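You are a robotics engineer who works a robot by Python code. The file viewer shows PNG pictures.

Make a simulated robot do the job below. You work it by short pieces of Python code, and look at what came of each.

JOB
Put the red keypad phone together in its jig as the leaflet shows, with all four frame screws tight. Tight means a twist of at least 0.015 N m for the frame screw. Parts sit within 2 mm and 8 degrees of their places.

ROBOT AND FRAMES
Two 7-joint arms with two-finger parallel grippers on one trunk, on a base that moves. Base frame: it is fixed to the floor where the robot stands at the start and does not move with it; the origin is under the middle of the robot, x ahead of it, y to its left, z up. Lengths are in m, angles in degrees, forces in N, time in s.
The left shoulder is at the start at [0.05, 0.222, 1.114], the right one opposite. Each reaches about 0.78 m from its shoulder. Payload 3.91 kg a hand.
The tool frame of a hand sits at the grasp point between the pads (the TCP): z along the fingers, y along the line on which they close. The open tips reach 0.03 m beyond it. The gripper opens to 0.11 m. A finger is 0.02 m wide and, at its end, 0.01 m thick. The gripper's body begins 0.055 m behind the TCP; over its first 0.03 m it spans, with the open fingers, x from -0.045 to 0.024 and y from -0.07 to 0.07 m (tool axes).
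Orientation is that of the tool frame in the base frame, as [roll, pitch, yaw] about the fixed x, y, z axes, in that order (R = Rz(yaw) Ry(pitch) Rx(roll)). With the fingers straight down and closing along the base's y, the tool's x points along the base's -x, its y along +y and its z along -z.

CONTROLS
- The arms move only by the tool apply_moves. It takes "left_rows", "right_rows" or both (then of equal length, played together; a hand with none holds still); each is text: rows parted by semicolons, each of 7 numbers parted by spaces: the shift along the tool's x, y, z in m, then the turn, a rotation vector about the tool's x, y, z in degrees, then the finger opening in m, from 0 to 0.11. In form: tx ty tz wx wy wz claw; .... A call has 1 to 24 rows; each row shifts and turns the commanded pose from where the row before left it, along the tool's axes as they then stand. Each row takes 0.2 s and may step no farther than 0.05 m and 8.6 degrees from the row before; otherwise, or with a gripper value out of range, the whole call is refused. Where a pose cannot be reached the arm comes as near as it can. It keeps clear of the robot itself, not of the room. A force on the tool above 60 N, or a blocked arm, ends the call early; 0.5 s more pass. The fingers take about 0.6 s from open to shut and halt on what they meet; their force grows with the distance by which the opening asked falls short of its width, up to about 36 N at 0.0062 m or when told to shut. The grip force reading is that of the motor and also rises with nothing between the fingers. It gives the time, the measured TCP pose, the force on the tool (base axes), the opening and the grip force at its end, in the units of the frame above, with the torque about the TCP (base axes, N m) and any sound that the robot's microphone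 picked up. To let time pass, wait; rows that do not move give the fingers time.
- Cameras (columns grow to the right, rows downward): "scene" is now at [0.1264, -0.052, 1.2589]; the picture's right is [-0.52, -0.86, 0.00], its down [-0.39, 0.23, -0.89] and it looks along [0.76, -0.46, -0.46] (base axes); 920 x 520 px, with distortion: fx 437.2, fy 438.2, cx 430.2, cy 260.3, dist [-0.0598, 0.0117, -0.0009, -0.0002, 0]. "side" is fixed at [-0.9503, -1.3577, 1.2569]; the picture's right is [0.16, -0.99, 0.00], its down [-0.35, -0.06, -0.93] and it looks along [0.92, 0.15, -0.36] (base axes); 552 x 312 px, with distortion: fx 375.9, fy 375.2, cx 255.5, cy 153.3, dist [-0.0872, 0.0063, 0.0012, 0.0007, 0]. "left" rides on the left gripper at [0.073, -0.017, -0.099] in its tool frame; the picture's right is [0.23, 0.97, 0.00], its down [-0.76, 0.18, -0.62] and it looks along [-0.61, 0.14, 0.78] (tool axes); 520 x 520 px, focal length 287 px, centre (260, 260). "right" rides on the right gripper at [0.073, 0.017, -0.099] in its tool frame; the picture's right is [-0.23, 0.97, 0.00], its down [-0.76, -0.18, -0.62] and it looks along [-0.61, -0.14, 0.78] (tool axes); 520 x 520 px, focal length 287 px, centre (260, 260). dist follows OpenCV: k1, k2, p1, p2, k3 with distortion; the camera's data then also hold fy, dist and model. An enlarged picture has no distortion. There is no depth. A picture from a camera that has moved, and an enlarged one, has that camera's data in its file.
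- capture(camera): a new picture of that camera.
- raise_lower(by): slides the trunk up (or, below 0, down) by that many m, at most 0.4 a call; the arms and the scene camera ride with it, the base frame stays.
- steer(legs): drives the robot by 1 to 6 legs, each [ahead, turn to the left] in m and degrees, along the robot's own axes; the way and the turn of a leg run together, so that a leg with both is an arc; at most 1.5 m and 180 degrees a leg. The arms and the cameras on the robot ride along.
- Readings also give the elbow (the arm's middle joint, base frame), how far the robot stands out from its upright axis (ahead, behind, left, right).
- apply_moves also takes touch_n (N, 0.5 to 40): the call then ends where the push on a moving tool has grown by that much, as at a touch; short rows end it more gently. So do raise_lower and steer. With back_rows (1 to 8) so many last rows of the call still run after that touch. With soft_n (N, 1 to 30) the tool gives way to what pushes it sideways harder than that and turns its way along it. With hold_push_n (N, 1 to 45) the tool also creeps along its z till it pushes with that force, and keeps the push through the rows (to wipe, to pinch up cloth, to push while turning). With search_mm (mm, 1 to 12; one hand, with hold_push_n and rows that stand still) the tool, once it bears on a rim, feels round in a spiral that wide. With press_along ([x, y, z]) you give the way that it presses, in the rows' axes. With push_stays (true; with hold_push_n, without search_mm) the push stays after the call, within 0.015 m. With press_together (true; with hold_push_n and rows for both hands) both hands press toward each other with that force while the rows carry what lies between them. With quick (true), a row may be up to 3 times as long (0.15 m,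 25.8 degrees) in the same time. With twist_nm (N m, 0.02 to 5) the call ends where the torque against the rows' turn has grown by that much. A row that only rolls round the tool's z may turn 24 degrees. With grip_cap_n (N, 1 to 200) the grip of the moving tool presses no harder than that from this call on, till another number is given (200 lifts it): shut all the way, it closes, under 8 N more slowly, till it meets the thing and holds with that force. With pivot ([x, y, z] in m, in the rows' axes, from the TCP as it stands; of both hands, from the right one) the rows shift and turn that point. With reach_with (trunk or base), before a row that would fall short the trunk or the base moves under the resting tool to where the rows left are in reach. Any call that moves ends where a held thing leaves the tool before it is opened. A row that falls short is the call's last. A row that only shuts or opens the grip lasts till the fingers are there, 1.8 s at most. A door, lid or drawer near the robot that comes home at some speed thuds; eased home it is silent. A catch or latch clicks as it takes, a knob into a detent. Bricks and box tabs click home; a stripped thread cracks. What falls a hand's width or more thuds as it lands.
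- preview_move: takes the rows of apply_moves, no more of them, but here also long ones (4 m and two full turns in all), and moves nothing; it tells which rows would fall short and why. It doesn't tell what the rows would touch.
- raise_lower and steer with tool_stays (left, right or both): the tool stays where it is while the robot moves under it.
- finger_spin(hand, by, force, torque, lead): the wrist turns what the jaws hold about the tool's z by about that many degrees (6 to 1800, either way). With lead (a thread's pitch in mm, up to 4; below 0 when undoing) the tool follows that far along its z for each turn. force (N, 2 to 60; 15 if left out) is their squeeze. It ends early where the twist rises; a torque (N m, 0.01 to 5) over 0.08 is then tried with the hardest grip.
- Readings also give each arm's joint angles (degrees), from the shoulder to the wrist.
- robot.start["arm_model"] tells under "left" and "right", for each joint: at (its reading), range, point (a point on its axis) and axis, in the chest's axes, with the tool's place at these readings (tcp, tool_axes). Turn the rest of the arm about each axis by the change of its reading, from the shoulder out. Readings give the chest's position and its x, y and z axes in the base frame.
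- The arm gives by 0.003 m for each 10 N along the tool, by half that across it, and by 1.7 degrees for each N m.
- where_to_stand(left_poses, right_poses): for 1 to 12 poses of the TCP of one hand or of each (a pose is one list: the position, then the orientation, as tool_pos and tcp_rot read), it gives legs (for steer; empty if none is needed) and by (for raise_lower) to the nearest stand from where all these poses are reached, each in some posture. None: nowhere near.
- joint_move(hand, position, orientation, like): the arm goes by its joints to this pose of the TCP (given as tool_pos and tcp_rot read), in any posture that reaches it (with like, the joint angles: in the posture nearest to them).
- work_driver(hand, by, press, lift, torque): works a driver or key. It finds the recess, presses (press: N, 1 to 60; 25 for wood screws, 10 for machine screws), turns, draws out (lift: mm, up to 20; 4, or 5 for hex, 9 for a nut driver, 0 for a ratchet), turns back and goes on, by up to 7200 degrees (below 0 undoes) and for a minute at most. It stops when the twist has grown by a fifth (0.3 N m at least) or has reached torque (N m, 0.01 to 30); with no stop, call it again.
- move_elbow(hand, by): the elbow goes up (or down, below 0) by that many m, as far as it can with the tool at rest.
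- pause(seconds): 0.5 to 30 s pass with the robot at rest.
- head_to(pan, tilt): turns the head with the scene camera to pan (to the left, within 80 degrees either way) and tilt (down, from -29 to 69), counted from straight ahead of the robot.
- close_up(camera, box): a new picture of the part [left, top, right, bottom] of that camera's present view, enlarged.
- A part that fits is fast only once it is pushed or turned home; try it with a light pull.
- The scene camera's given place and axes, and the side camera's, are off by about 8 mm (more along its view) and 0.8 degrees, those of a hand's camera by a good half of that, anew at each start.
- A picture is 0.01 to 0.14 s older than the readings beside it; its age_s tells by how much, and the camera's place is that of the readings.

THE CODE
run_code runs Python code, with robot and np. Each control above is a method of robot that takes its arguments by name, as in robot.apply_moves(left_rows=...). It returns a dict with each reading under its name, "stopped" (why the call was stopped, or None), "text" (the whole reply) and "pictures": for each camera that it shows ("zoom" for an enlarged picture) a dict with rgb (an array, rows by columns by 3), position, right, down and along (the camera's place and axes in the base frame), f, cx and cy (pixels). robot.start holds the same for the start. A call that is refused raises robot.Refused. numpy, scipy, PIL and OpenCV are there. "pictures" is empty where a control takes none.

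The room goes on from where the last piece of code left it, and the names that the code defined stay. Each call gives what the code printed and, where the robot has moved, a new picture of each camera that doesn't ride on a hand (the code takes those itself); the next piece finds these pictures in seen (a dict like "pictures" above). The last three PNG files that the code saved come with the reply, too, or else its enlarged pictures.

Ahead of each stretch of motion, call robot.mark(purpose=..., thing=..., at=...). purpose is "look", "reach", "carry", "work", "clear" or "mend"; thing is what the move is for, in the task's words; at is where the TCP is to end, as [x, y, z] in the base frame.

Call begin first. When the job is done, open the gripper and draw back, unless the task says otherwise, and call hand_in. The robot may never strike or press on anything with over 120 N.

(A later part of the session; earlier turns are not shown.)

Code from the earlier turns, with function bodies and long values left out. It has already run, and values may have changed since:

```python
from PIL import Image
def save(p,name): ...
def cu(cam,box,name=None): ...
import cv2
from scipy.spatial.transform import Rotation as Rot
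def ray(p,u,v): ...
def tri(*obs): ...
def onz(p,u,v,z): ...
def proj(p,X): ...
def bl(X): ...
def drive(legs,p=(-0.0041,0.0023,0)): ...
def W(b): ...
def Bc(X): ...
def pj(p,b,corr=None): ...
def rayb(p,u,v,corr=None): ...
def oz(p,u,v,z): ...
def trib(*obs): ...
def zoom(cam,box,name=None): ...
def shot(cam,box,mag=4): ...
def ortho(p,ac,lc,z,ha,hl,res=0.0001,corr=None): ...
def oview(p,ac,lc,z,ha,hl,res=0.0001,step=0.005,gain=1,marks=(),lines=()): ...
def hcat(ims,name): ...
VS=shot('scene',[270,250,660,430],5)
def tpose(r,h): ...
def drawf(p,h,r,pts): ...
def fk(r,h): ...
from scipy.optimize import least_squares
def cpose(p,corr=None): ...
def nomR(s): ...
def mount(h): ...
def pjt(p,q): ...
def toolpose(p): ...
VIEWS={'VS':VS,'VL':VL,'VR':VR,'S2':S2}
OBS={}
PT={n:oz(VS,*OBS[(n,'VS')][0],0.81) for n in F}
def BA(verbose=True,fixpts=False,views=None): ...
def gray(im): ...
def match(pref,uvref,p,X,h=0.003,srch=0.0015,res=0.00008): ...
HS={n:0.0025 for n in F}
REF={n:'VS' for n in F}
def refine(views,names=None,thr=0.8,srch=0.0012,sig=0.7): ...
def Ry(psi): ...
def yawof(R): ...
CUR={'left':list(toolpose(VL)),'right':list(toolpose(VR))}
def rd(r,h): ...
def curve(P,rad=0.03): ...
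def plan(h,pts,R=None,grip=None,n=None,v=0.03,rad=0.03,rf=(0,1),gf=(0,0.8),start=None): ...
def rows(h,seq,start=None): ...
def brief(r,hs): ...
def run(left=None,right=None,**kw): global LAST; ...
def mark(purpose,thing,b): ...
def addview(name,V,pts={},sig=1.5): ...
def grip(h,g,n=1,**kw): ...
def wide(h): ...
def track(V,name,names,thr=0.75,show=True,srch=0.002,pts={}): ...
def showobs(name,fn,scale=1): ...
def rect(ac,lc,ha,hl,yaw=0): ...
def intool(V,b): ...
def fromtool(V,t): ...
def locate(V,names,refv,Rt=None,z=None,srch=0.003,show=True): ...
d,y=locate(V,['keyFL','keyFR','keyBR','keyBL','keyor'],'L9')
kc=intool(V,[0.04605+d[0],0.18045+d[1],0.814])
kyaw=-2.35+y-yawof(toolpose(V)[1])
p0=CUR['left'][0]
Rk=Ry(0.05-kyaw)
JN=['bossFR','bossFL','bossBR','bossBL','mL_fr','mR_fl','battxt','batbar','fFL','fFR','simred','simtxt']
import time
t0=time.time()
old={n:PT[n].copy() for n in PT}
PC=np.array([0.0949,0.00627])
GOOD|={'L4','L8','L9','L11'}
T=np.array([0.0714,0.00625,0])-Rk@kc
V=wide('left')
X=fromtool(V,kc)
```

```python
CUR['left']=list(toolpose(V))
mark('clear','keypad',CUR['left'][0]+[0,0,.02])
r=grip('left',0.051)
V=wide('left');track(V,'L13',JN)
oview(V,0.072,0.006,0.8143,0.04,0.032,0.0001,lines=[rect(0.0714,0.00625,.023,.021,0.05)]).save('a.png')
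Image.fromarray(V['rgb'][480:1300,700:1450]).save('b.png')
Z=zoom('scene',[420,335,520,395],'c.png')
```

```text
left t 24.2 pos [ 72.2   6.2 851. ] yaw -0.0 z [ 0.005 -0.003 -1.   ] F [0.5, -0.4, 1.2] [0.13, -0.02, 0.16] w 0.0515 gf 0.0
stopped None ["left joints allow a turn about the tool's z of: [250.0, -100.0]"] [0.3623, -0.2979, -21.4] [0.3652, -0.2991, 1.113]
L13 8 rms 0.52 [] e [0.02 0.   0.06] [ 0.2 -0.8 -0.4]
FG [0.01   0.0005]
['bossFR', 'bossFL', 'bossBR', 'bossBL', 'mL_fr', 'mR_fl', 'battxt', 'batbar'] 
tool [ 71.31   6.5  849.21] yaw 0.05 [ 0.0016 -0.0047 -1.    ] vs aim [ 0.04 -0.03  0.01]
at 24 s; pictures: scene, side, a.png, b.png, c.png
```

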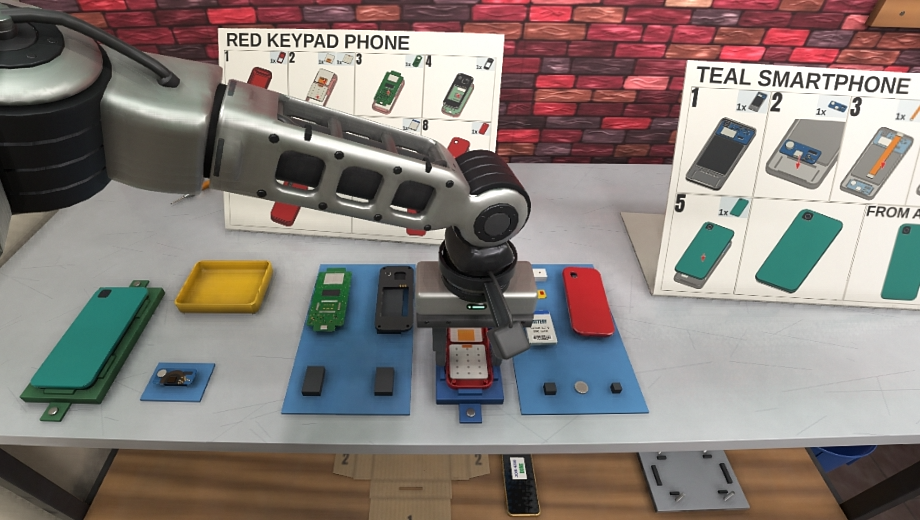

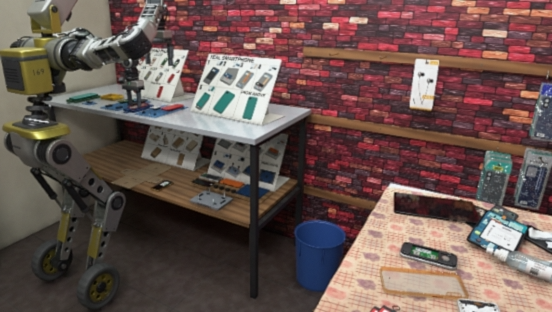

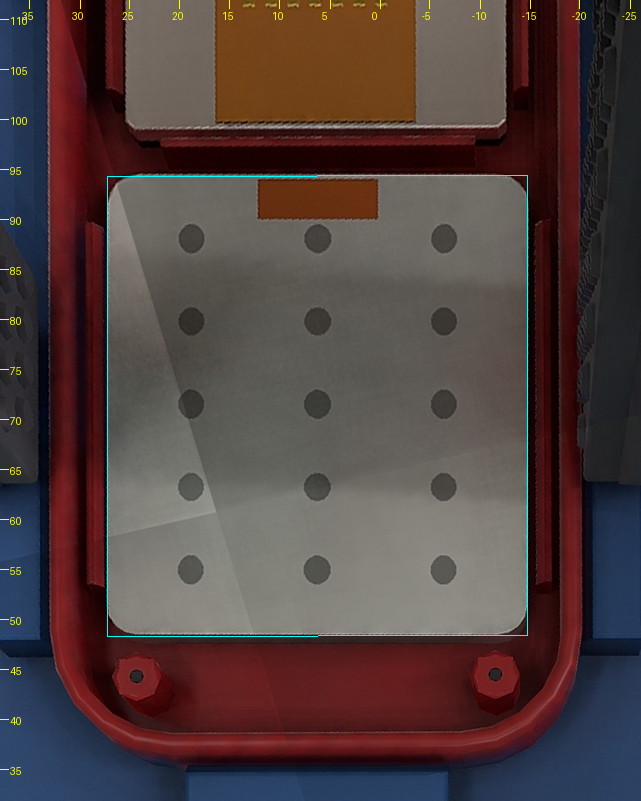

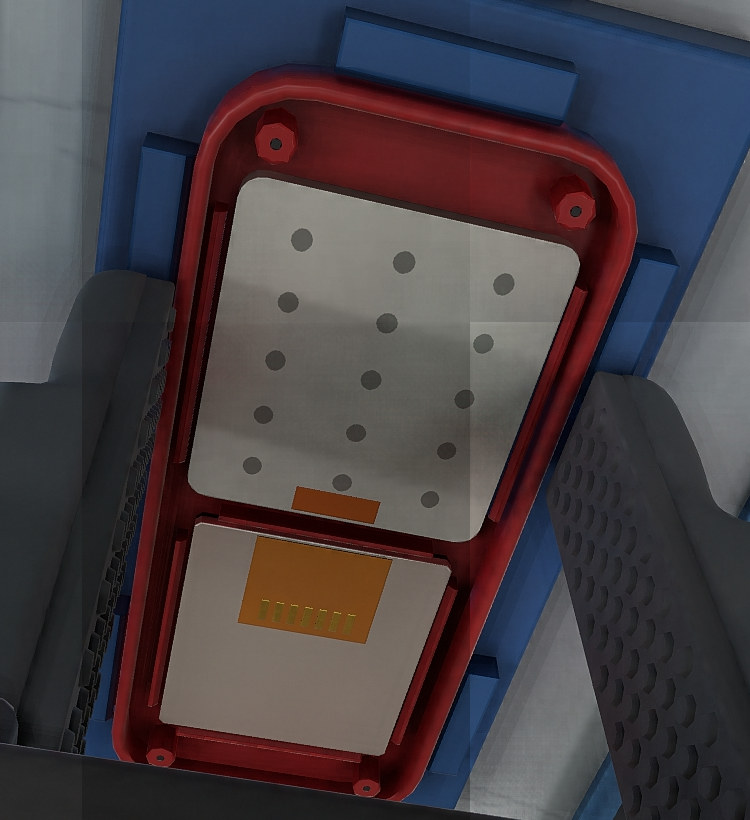

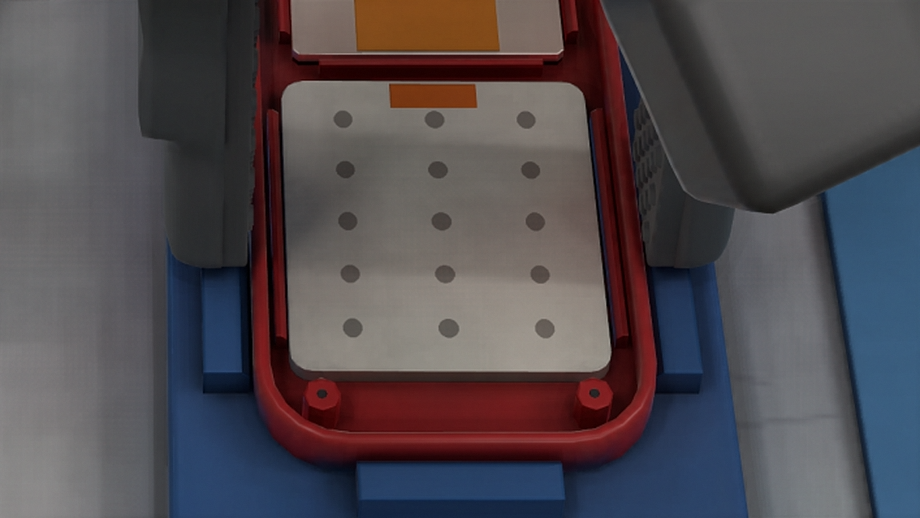

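```python
CUR['left']=list(toolpose(V));p0=CUR['left'][0]
T=np.array([0.1724,0.1820,0.8392])
mark('reach','circuit board',T)
r=run(left=plan('left',[p0+[0,0,0.027],T+[0,0,0.036],T],Ry(1.05),0.058,v=0.03,rad=0.018,gf=(0.1,0.7),rf=(0.1,0.8)))
V=wide('left');BN=['mL_bl','mL_br','fFL','fFR','fBL','fBR','lens','cont','pads']
for n in ['fBL','fBR']:HS[n]=0.002
track(V,'L14',BN)
Image.fromarray(V['rgb'][::2,::2]).save('a.png')
oview(V,0.1724,0.182,0.8107,0.062,0.035,0.00012,gain=1.3,lines=[rect(0.1724,0.182,.048,.0235,1.05)]).save('b.png')
```

```text
left t 27.2 pos [173.2 180.9 840.5] yaw 0.9 z [-0.     0.002 -1.   ] F [0.1, 0.3, -0.2]  w 0.0633 gf 0.0
stopped None ["left joints allow a turn about the tool's z of: [220.0, -130.0]"] [0.3623, -0.2979, -21.4] [0.3642, -0.2993, 1.115]
L14 7 rms 0.85 [] e [-0.    0.08 -0.01] [ 1.1 -0.5  1.1]
FG [0.01   0.0005]
['mL_bl', 'mL_br', 'fFL', 'fBR', 'lens', 'cont', 'pads'] 
tool [172.74 181.32 839.05] yaw 0.99 [-0.003   0.0016 -1.    ] vs aim [ 0.34 -0.68 -0.15]
at 27 s; pictures: scene, side, a.png, b.png
```

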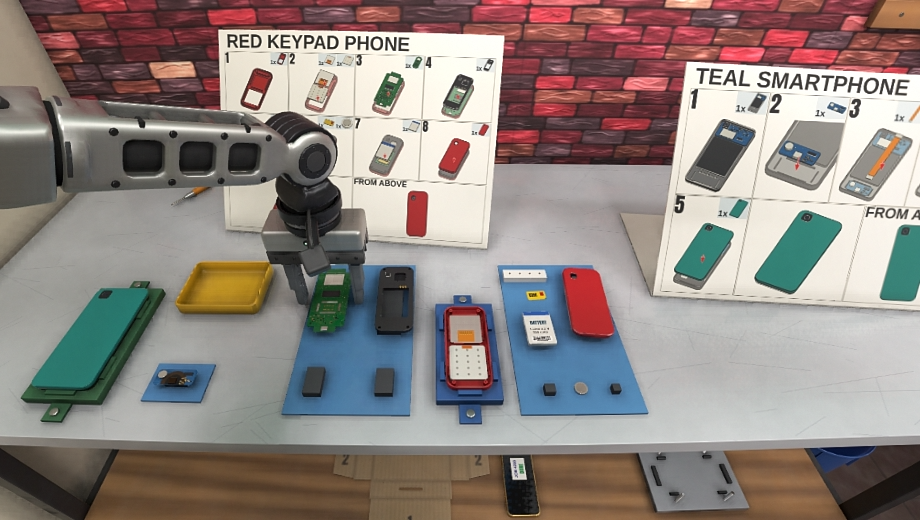

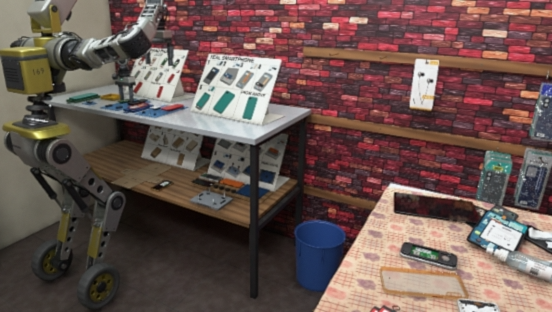

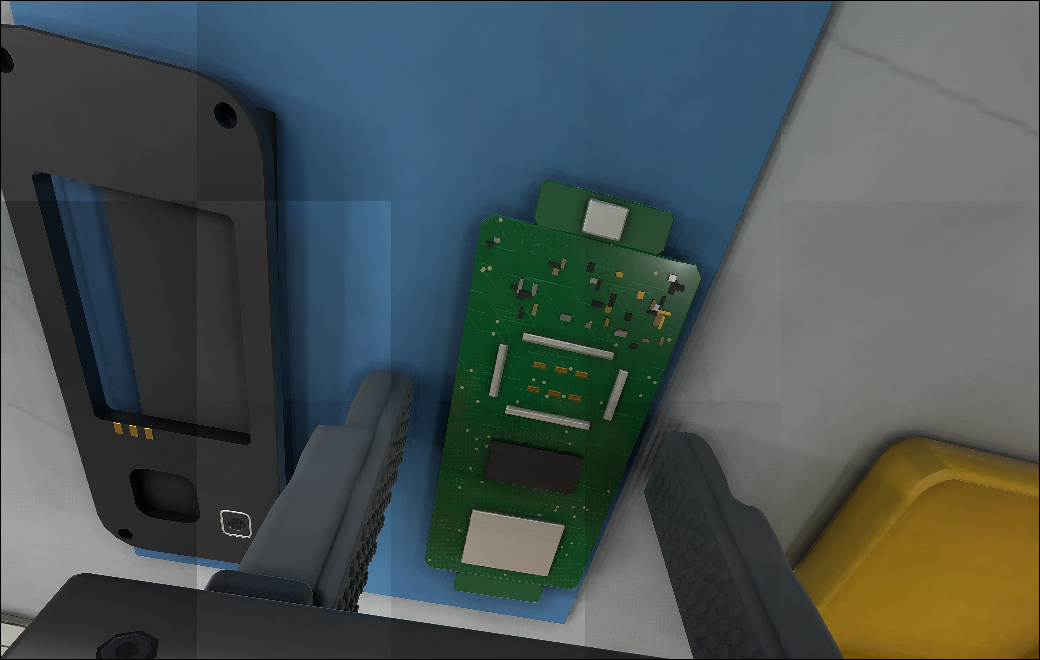

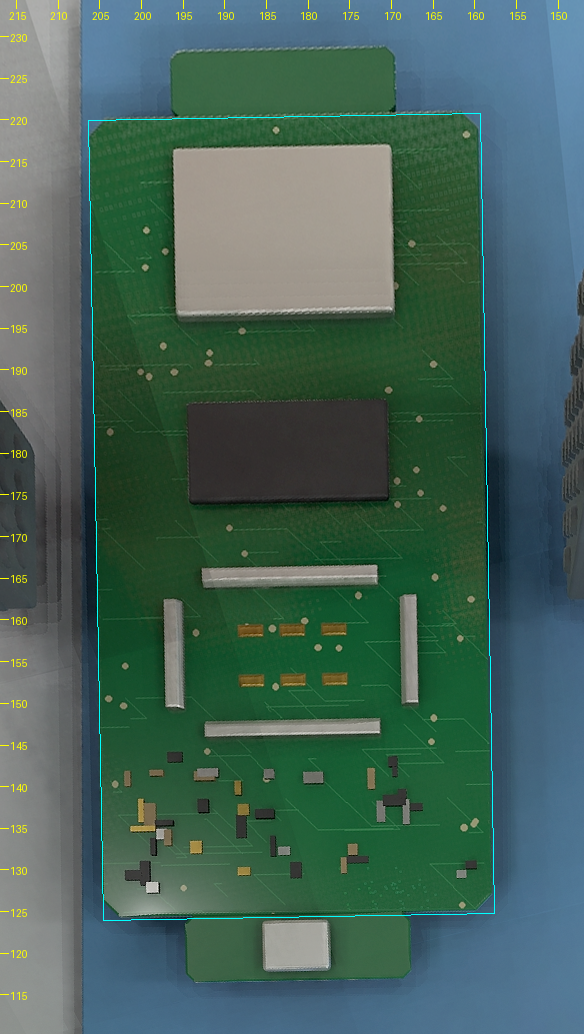

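```python
def newpts(vn,D,z,h=0.0032):
    for n,(a,l) in D.items():
        PT[n]=np.array([a/1000,l/1000,z]);OBS[(n,vn)]=(pj(VIEWS[vn],PT[n]),0.7);HS[n]=h;REF[n]=vn
PB=dict(pb1=(190,198),pb2=(176,167),pb3=(152,202),pb4=(204,199),pb5=(147,165.5),pb6=(191.5,192),pb7=(157,181))
newpts('L14',PB,0.8107);GOOD.add('L14')
CUR['left']=list(toolpose(V))
r=grip('left',0.0,grip_cap_n=10)
V=wide('left');track(V,'L15',BN[:-1])
d,y=locate(V,list(PB),'L14',srch=0.002)
bc=intool(V,[0.1726+d[0],0.1819+d[1],0.8107]);byaw=1.05+y-yawof(toolpose(V)[1]);print(bc,byaw)
VB=V
I1=oview(V,0.1724,0.182,0.8107,0.062,0.035,0.00012,gain=1.3,lines=[rect(0.1726+d[0],0.1819+d[1],.048,.0235,1.05+y)])
CUR['left']=list(toolpose(V));p0=CUR['left'][0];Rk=Ry(0.0-byaw)
T=np.r_[PC,0]-Rk@bc;T[2]=0.8545
mark('carry','circuit board',T-[0,0,.0053])
r=run(left=plan('left',[p0+[0,0,0.032],T+[0,0,0.014],T],Rk,v=0.028,rad=0.018,rf=(0.1,0.8)))
V=wide('left');track(V,'L16',JN)
X=fromtool(V,bc);print(X)
hcat([I1,oview(V,PC[0],PC[1],X[2],0.062,0.035,0.00012,gain=1.3,lines=[rect(*PC,.048,.0235,0)])],'a.png')
Image.fromarray(V['rgb'][::2,::2]).save('b.png')
```

```text
left t 28.5 pos [173.3 180.8 840.5] yaw 0.8 z [-0.     0.002 -1.   ] F [-0.4, -0.8, 0.1] [-0.08, -0.03, 0.13] w 0.046 gf 10.0
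stopped None ["left joints allow a turn about the tool's z of: [220.0, -130.0]"] [0.3623, -0.2979, -21.4] [0.3642, -0.2993, 1.115]
L15 7 rms 0.85 [] e [0.   0.07 0.  ] [ 1.1 -0.4  1. ]
FG [0.01   0.0005]
['mL_bl', 'mL_br', 'fFL', 'fBL', 'fBR', 'lens', 'cont'] 
tool [172.89 181.31 839.08] yaw 0.95 [-0.0026  0.0016 -1.    ] vs aim [ 0.14 -0.01  0.03]
7 shift [ 0.09 -0.88] turn -0.15
[ 0.0001 -0.0003  0.0284] -0.05803409951008176
left t 30.9 pos [ 96.5   5.6 853.5] yaw -0.1 z [ 0.     0.003 -1.   ] F [0.6, 0.9, 0.3]  w 0.046 gf 9.6
stopped None ["left joints allow a turn about the tool's z of: [240.0, -120.0]"] [0.3623, -0.2979, -21.4] [0.3648, -0.299, 1.1123]
L16 6 rms 0.49 [] e [ 0.02 -0.04  0.05] [-0.5  0.1  0.2]
FG [0.01   0.0005]
['bossFR', 'mL_fr', 'battxt', 'batbar', 'simred', 'simtxt'] 
tool [ 95.1    6.49 853.81] yaw -0.00 [-0.0003  0.0049 -1.    ] vs aim [ 0.07 -0.11 -0.69]
[0.095  0.0063 0.8254]
at 31 s; pictures: scene, side, a.png, b.png
```

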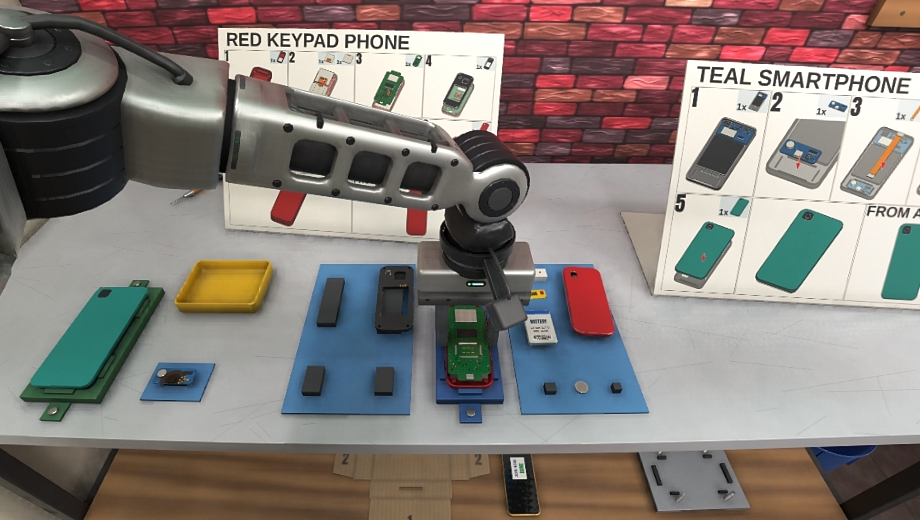

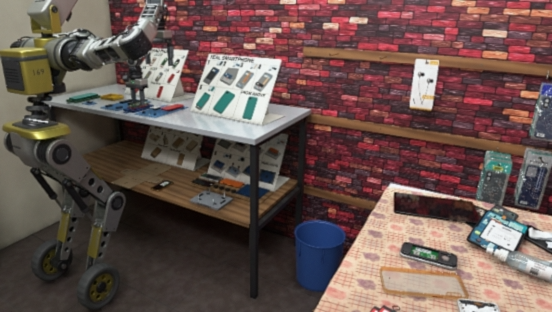

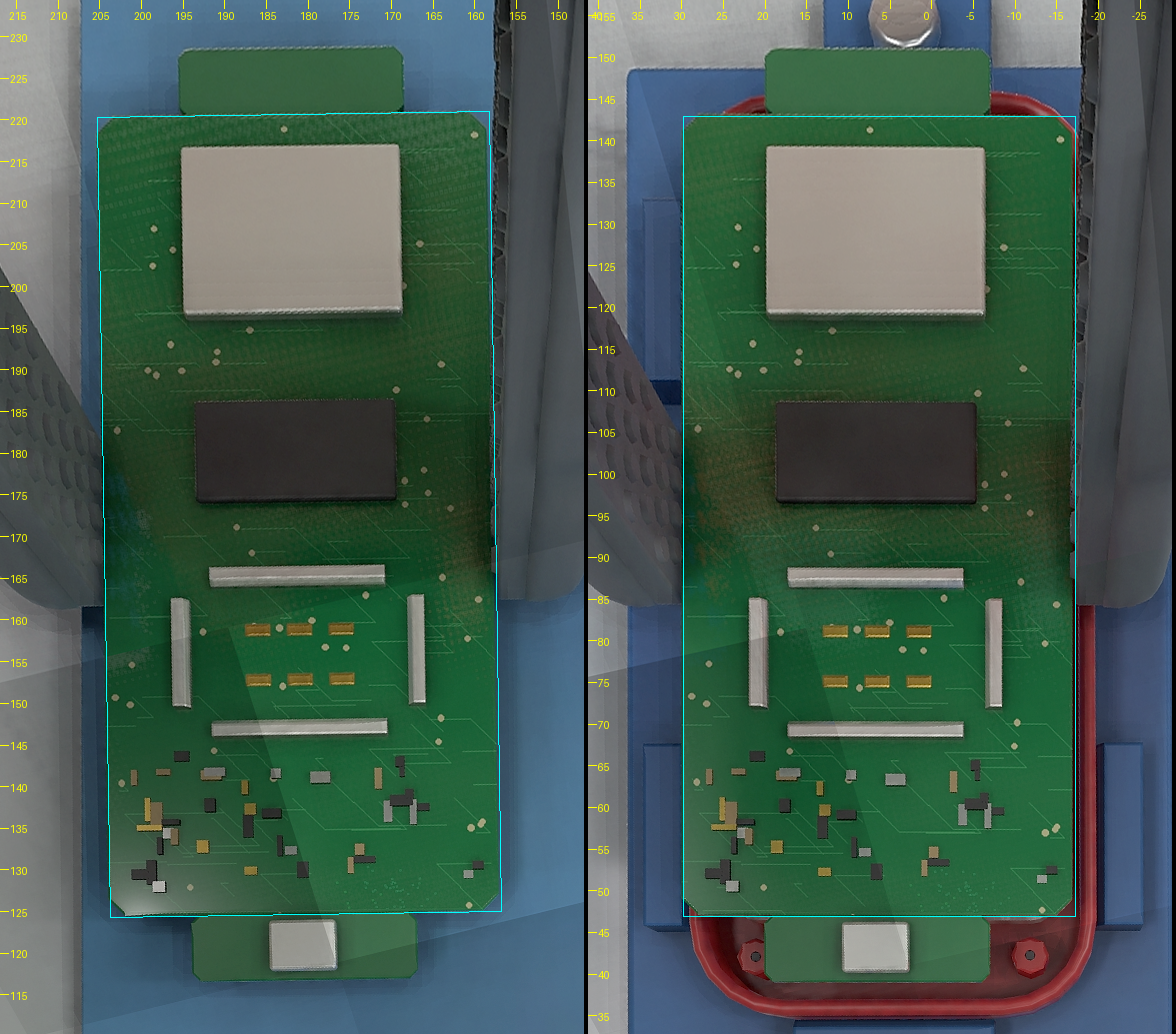

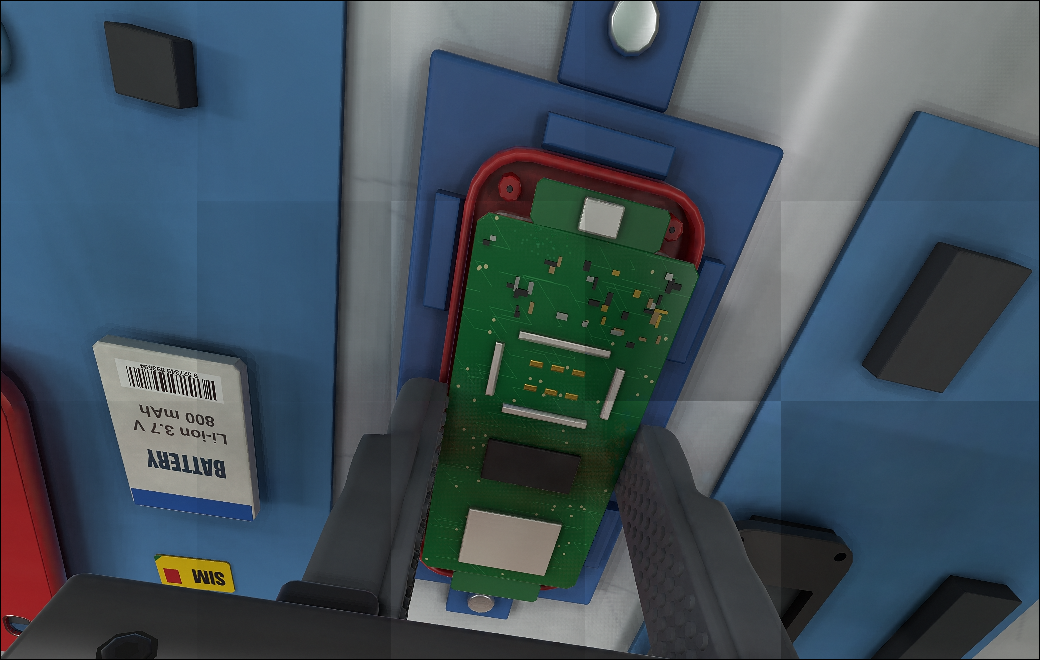

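```python
CUR['left']=list(toolpose(V));T[2]=0.8494
r=run(left=plan('left',[T],Rk,n=3))
V=wide('left');track(V,'L17',JN)
X=fromtool(V,bc);print(X)
oview(V,PC[0],PC[1],X[2],0.062,0.035,0.00012,gain=1.3,lines=[rect(*PC,.048,.0235,0)]).save('a.png')
```

```text
left t 31.8 pos [ 95.6   7.1 851.3] yaw -0.1 z [ 0.002 -0.005 -1.   ] F [-0.3, 0.2, 0.4]  w 0.046 gf 9.2
stopped None ["left joints allow a turn about the tool's z of: [240.0, -120.0]"] [0.3623, -0.2979, -21.4] [0.3647, -0.299, 1.1123]
L17 7 rms 0.63 [] e [0.03 0.02 0.01] [ 0.1 -0.4 -0.5]
FG [0.01   0.0005]
['bossFR', 'bossFL', 'mL_fr', 'battxt', 'batbar', 'simred', 'simtxt'] 
tool [ 95.07   6.88 850.3 ] yaw -0.03 [ 0.0006 -0.0054 -1.    ] vs aim [0.04 0.27 0.9 ]
[0.095  0.0064 0.8219]
at 32 s; pictures: scene, side, a.png
```

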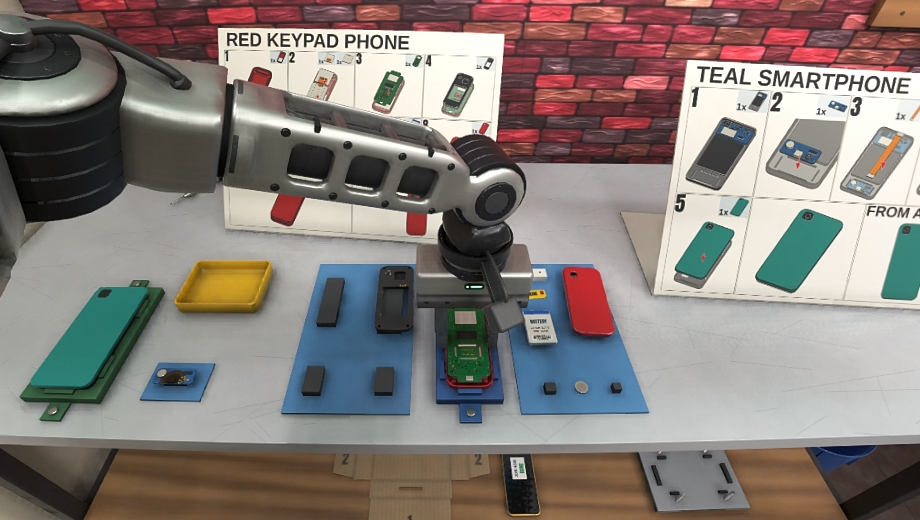

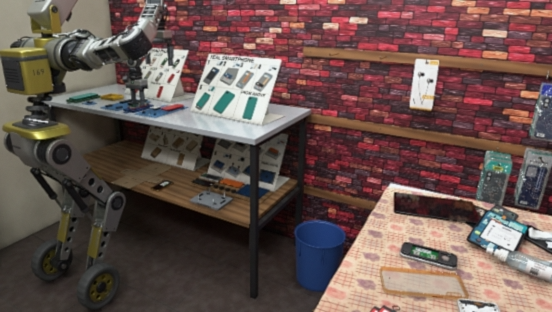

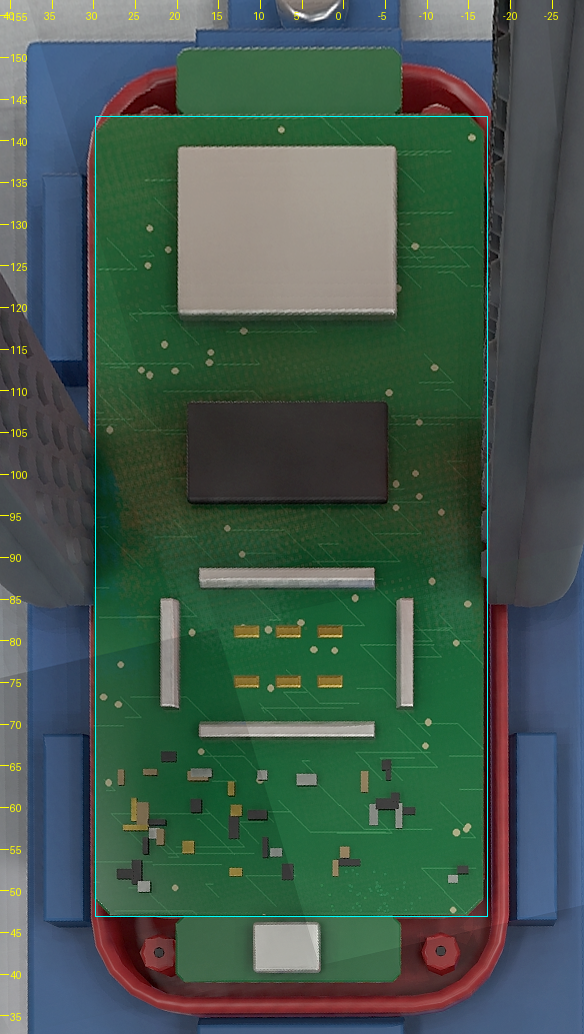

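```python
CUR['left']=list(toolpose(V))
mark('clear','circuit board',CUR['left'][0]+[0,0,.02])
r=grip('left',0.058)
V=wide('left');track(V,'L18',JN)
Z=shot('scene',[425,295,505,400],6);Z['e']=VS['e']
hcat([oview(p,PC[0],PC[1],0.8163,0.062,0.035,0.00012,gain=1.3,lines=[rect(*PC,.048,.0235,0)]) for p in (V,Z)],'a.png')
Image.fromarray(V['rgb'][250:1250,700:1500]).save('b.png')
```

```text
left t 32.4 pos [ 95.8   7.1 851.1] yaw -0.1 z [ 0.002 -0.005 -1.   ] F [-0.9, 0.4, -0.5] [-0.29, 0.3, 0.12] w 0.0583 gf 0.0
stopped None ["left joints allow a turn about the tool's z of: [240.0, -120.0]"] [0.3623, -0.2979, -21.4] [0.3647, -0.299, 1.1123]
L18 8 rms 0.53 [] e [0.05 0.02 0.03] [-0.  -0.5 -0.5]
FG [0.01   0.0005]
['bossFR', 'bossFL', 'bossBR', 'bossBL', 'mL_fr', 'battxt', 'batbar', 'simtxt'] 
tool [ 95.2    6.83 849.92] yaw -0.05 [ 0.0003 -0.0054 -1.    ] vs aim [ 0.13 -0.04 -0.38]
at 32 s; pictures: scene, side, a.png, b.png
```

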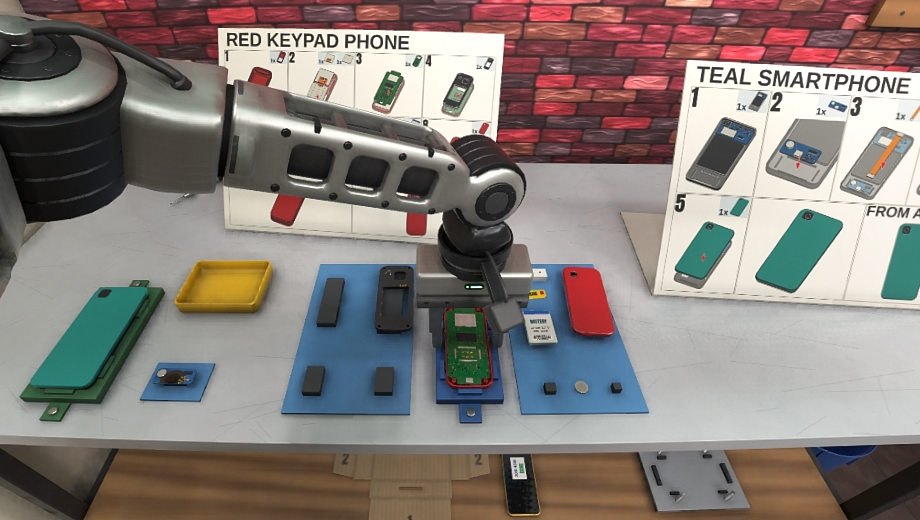

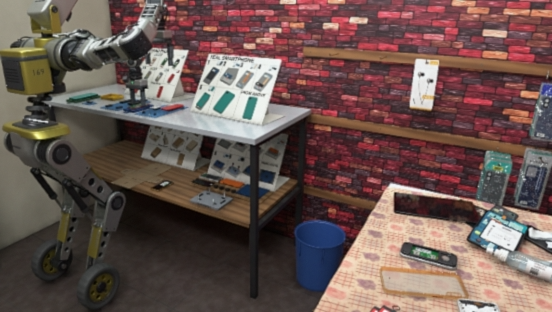

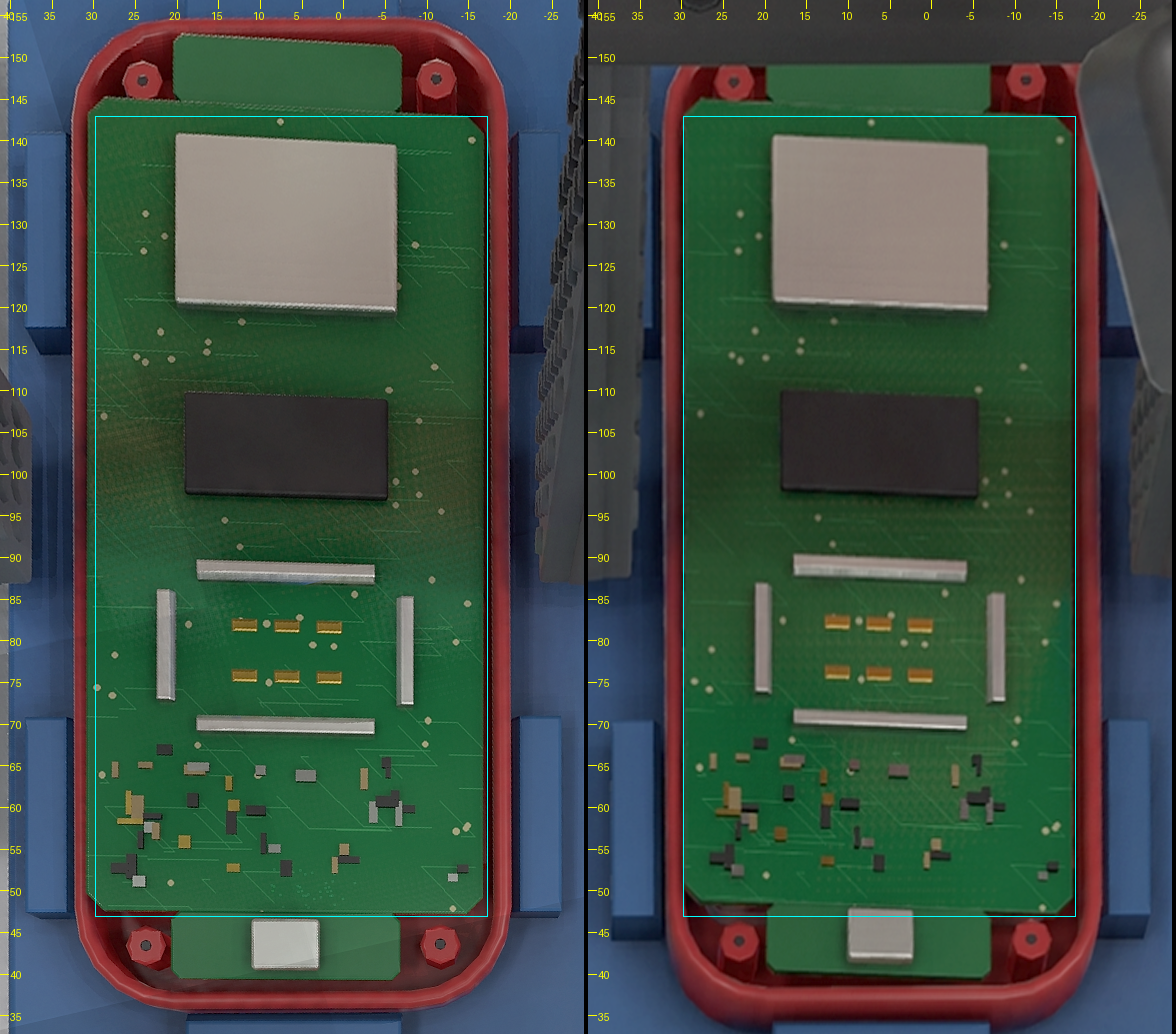

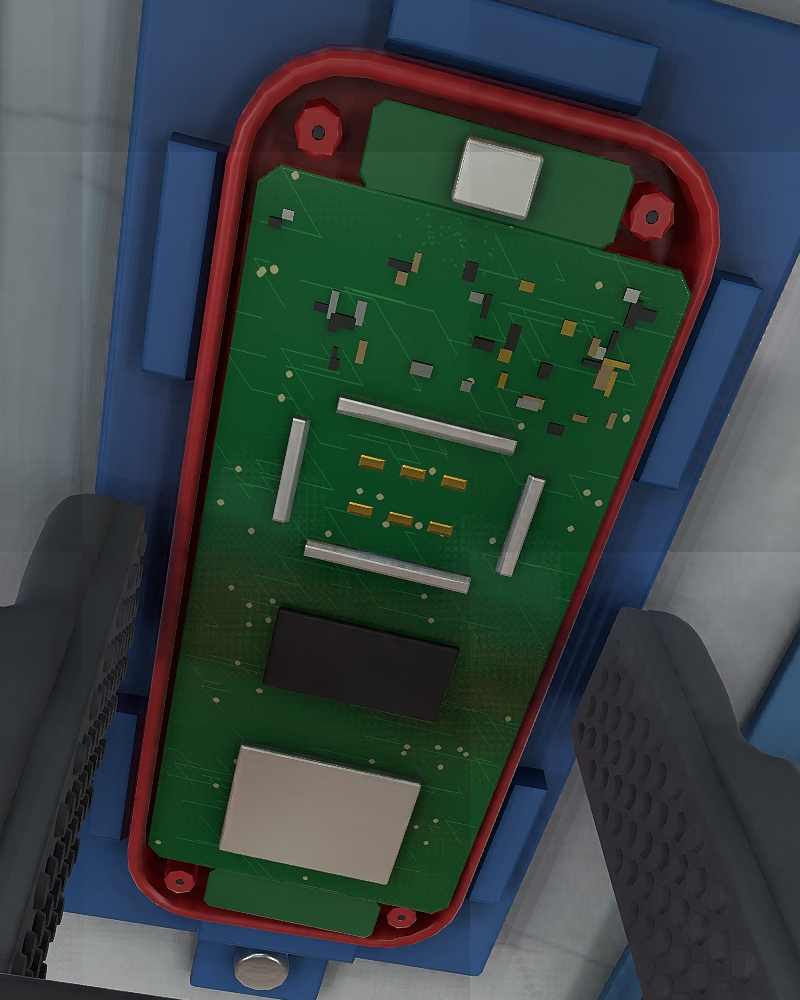

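```python
def partpose(V,names,refv,c0,yaw0,guess,srch=0.003,h=None):
    "6-dof pose of a flat part whose marks were mapped in refv; c0,yaw0 its mapped centre and yaw; guess (centre,yaw)"
    Rz=lambda y:Rot.from_euler('z',y,degrees=True).as_matrix()
    loc={n:Rz(-yaw0)@(oz(VIEWS[refv],*OBS[(n,refv)][0],PT[n][2])-c0) for n in names}
    Vs=V if isinstance(V,list) else [V]
    ob=[]
    for v in Vs:
      for n in names:
        X=np.array(guess[0])+Rz(guess[1])@loc[n]
        Xr=oz(VIEWS[refv],*OBS[(n,refv)][0],PT[n][2]);hh=h or HS[n];res=0.00008
        T_=ortho(VIEWS[refv],*Xr,hh,hh,res)
        k=T_.shape[0];T_=cv2.warpAffine(T_,cv2.getRotationMatrix2D(((k-1)/2,(k-1)/2),guess[1]-yaw0,1),(k,k),borderMode=cv2.BORDER_REPLICATE)
        s_=round(srch/res)*res;I=ortho(v,*X,hh+s_,hh+s_,res);g=lambda a:cv2.GaussianBlur(gray(a),(0,0),1.2)
        M=cv2.matchTemplate(g(I),g(T_),cv2.TM_CCOEFF_NORMED);_,s,_,(x,y)=cv2.minMaxLoc(M)
        if s<0.65 or x in(0,M.shape[1]-1) or y in(0,M.shape[0]-1):continue
        sub=lambda a,b,c:0.5*(a-c)/(a-2*b+c)
        ob.append((v,loc[n],pj(v,np.array([X[0]+s_-(y+sub(*M[y-1:y+2,x]))*res,X[1]+s_-(x+sub(*M[y,x-1:x+2]))*res,X[2]]))))
    def f(x):
        R=Rot.from_rotvec(x[3:]).as_matrix()@Rz(guess[1])
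        return np.concatenate([pj(v,x[:3]+R@l)-uv for v,l,uv in ob]+[x[3:5]/0.1,(x[2:3]-guess[0][2])/0.005])
    s=least_squares(f,np.r_[guess[0],0,0,0],x_scale=.001,loss='soft_l1');x=s.x
    print(len(ob),'marks; centre',(x[:3]*1000).round(2),'rot about a,l,z',(np.degrees(x[3:])+[0,0,guess[1]]).round(2),'rms',np.sqrt((s.fun**2).mean()).round(2))
    return x[:3],Rot.from_rotvec(x[3:]).as_matrix()@Rz(guess[1])
BC0=np.array([0.1726,0.1819,0.8107])
c,R=partpose([V,Z],list(PB),'L14',BC0,1.05,(np.r_[PC,0.8175],0))
c,R=partpose([V],list(PB),'L14',BC0,1.05,(np.r_[PC,0.8175],0))
for q in [(.046,.0233),(-.046,.0233),(.046,-.0233),(-.046,-.0233)]:print(((c+R@np.r_[q,0])*1000).round(2))
ims=[oview(p,0.06,PC[1],0.8183,0.028,0.031,0.00008,gain=1.6,step=0.002) for p in (VIEWS['L13'],V)]
hcat(ims,'a.png')
ims=[oview(p,0.06,PC[1],0.8183,0.028,0.031,0.00008,gain=1.6,step=0.002) for p in (VIEWS['L1'],VIEWS['L4'])]
hcat(ims,'b.png')
```

```text
14 marks; centre [ 94.89   6.28 817.69] rot about a,l,z [ 3.25  0.19 -0.15] rms 0.43
7 marks; centre [ 94.98   6.33 817.54] rot about a,l,z [ 3.26  0.1  -0.14] rms 0.22
[141.04  29.48 818.79]
[ 49.04  29.7  818.95]
[140.93 -17.04 816.14]
[ 48.93 -16.82 816.3 ]
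at 32 s; pictures: a.png, b.png
```

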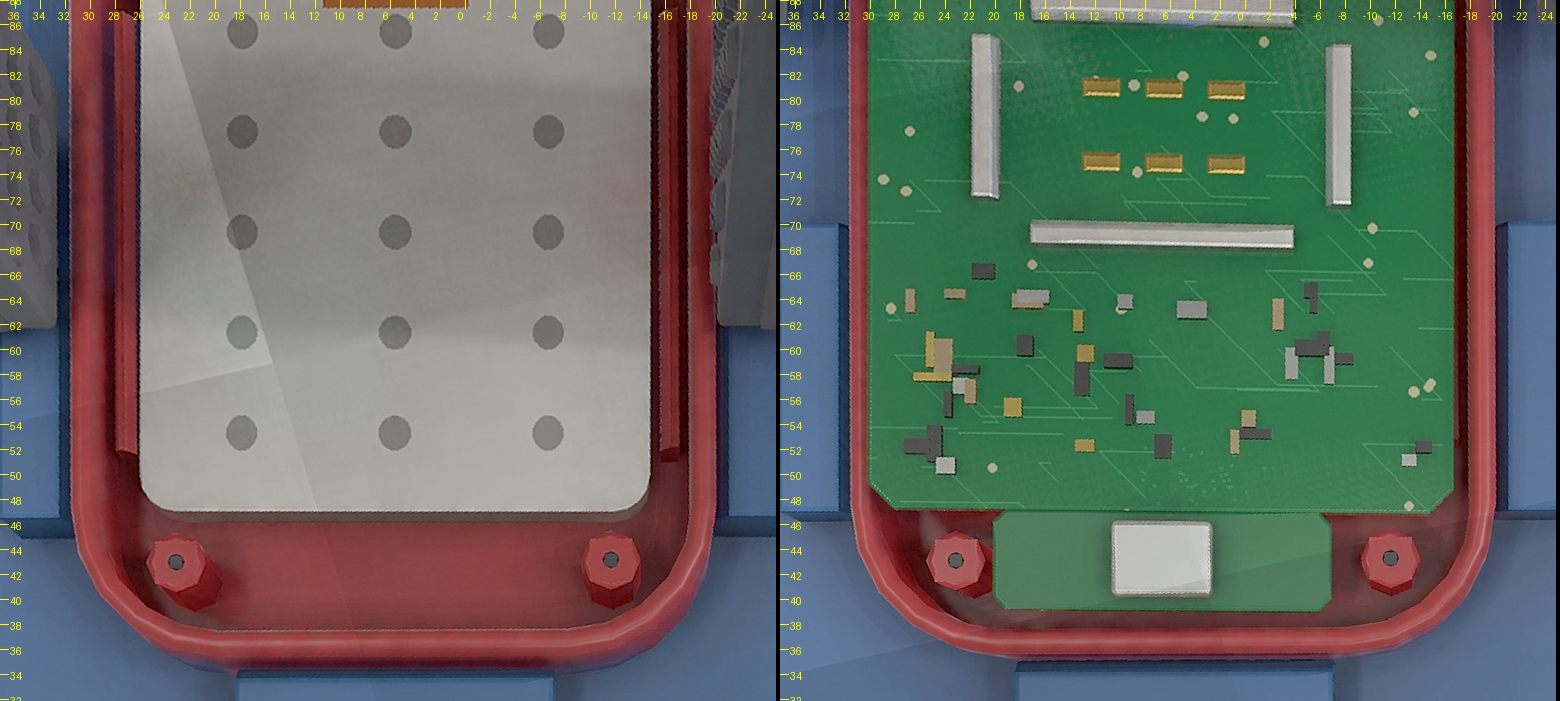

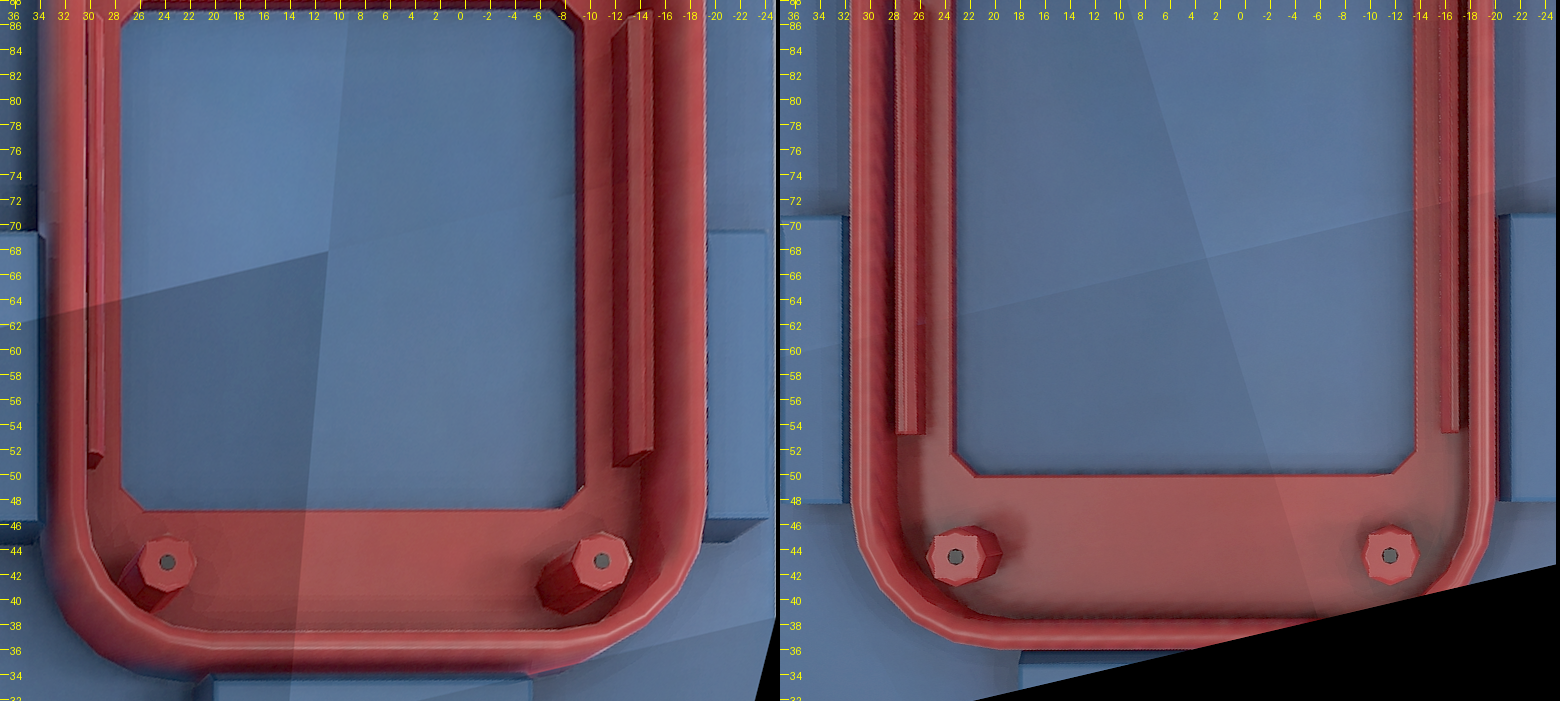

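```python
PC=np.array([0.0949,0.00597])
CUR['left']=list(toolpose(V))
mark('mend','circuit board',CUR['left'][0]-[0,0,.001])
r=run(left=plan('left',[CUR['left'][0]-[0,0.0002,0.001]],n=1)*3)
V=wide('left');q,Q=track(V,'L19',JN)
```

```text
left t 33.1 pos [ 95.6   6.8 849.3] yaw -0.1 z [ 0.002 -0.005 -1.   ] F [-0.7, 0.7, 0.2] [-0.25, -0.11, -0.07] w 0.0583 gf 0.1
stopped None ["left joints allow a turn about the tool's z of: [240.0, -120.0]"] [0.3623, -0.2979, -21.4] [0.3647, -0.299, 1.1123]
L19 8 rms 0.54 [] e [0.04 0.04 0.  ] [ 0.2 -0.3 -0.5]
FG [0.01   0.0005]
['bossFR', 'bossFL', 'bossBR', 'bossBL', 'mL_fr', 'battxt', 'batbar', 'simtxt'] 
tool [ 95.28   6.91 848.93] yaw -0.04 [ 0.0001 -0.0056 -1.    ] vs aim [0.08 0.27 0.01]
at 33 s; pictures: scene, side, 415_zoom.png, 416_zoom.png, 417_zoom.png
```

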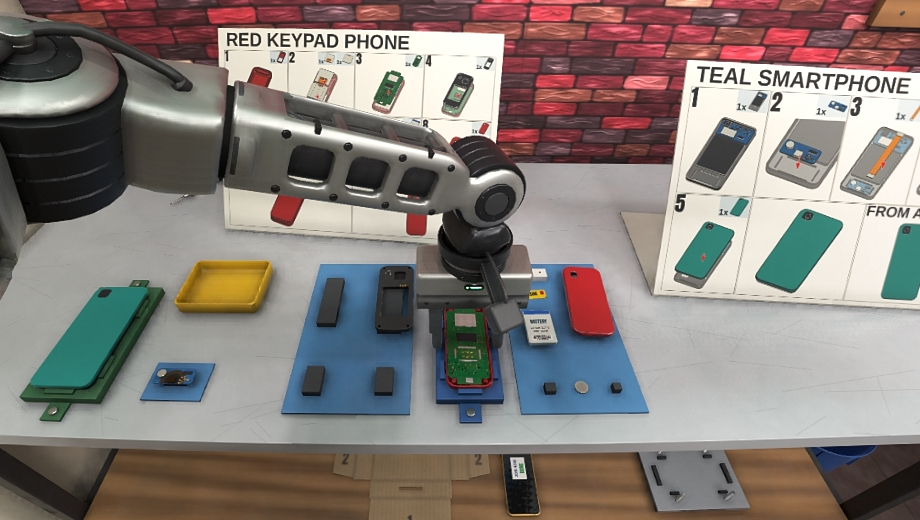

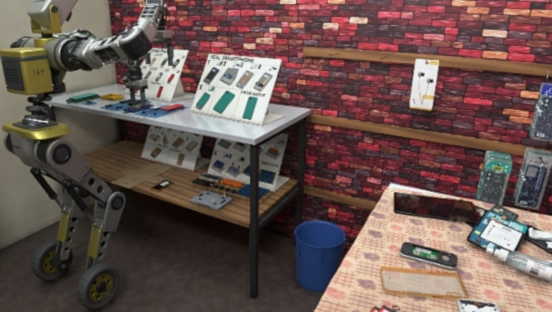

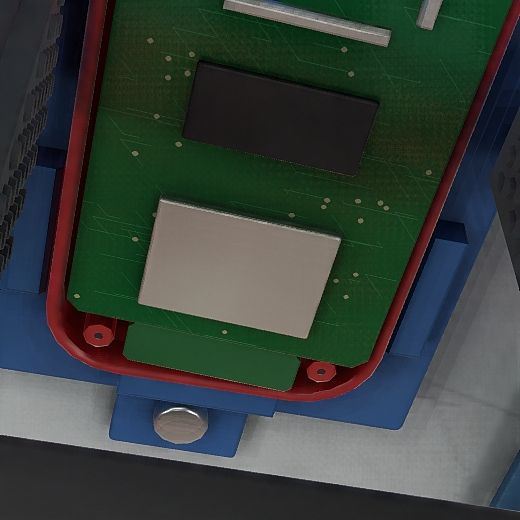

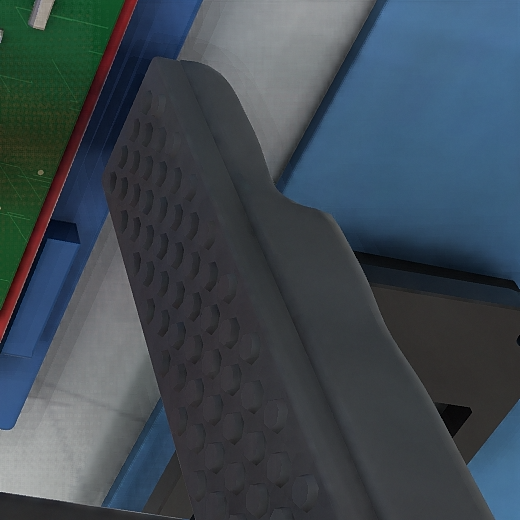

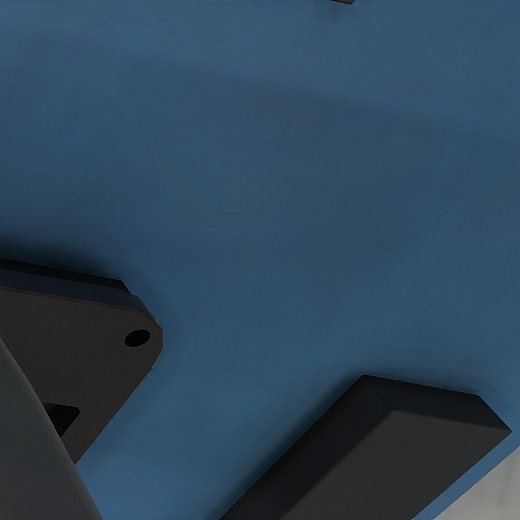

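```python
CUR['left']=list(toolpose(V))
r=grip('left',0.045,grip_cap_n=4)
V=wide('left');q,Q=track(V,'L20',JN)
c,R=partpose([V],list(PB),'L14',BC0,1.05,(np.r_[PC,0.8170],0))
Image.fromarray(V['rgb'][250:1250,700:1500]).save('b.png')
```

```text
left t 34.1 pos [ 96.4   9.7 850.7] yaw -0.0 z [ 0.003 -0.    -1.   ] F [1.6, 4.1, 0.5] [0.07, 1.0, 0.4] w 0.0462 gf 2.0
stopped None ["left joints allow a turn about the tool's z of: [240.0, -120.0]"] [0.3623, -0.2978, -21.4] [0.3648, -0.2985, 1.1123]
L20 8 rms 1.41 [] e [ 0.   -0.08 -0.06] [1.  0.5 0.4]
FG [0.01   0.0005]
['bossFR', 'bossFL', 'bossBR', 'bossBL', 'mL_fr', 'battxt', 'batbar', 'simtxt'] 
tool [ 95.42   8.86 848.97] yaw 0.08 [-0.0007 -0.0019 -1.    ] vs aim [0.13 1.95 0.03]
7 marks; centre [ 95.03   5.46 816.4 ] rot about a,l,z [ 0.68 -0.08  0.12] rms 0.13
at 34 s; pictures: scene, side, b.png
```

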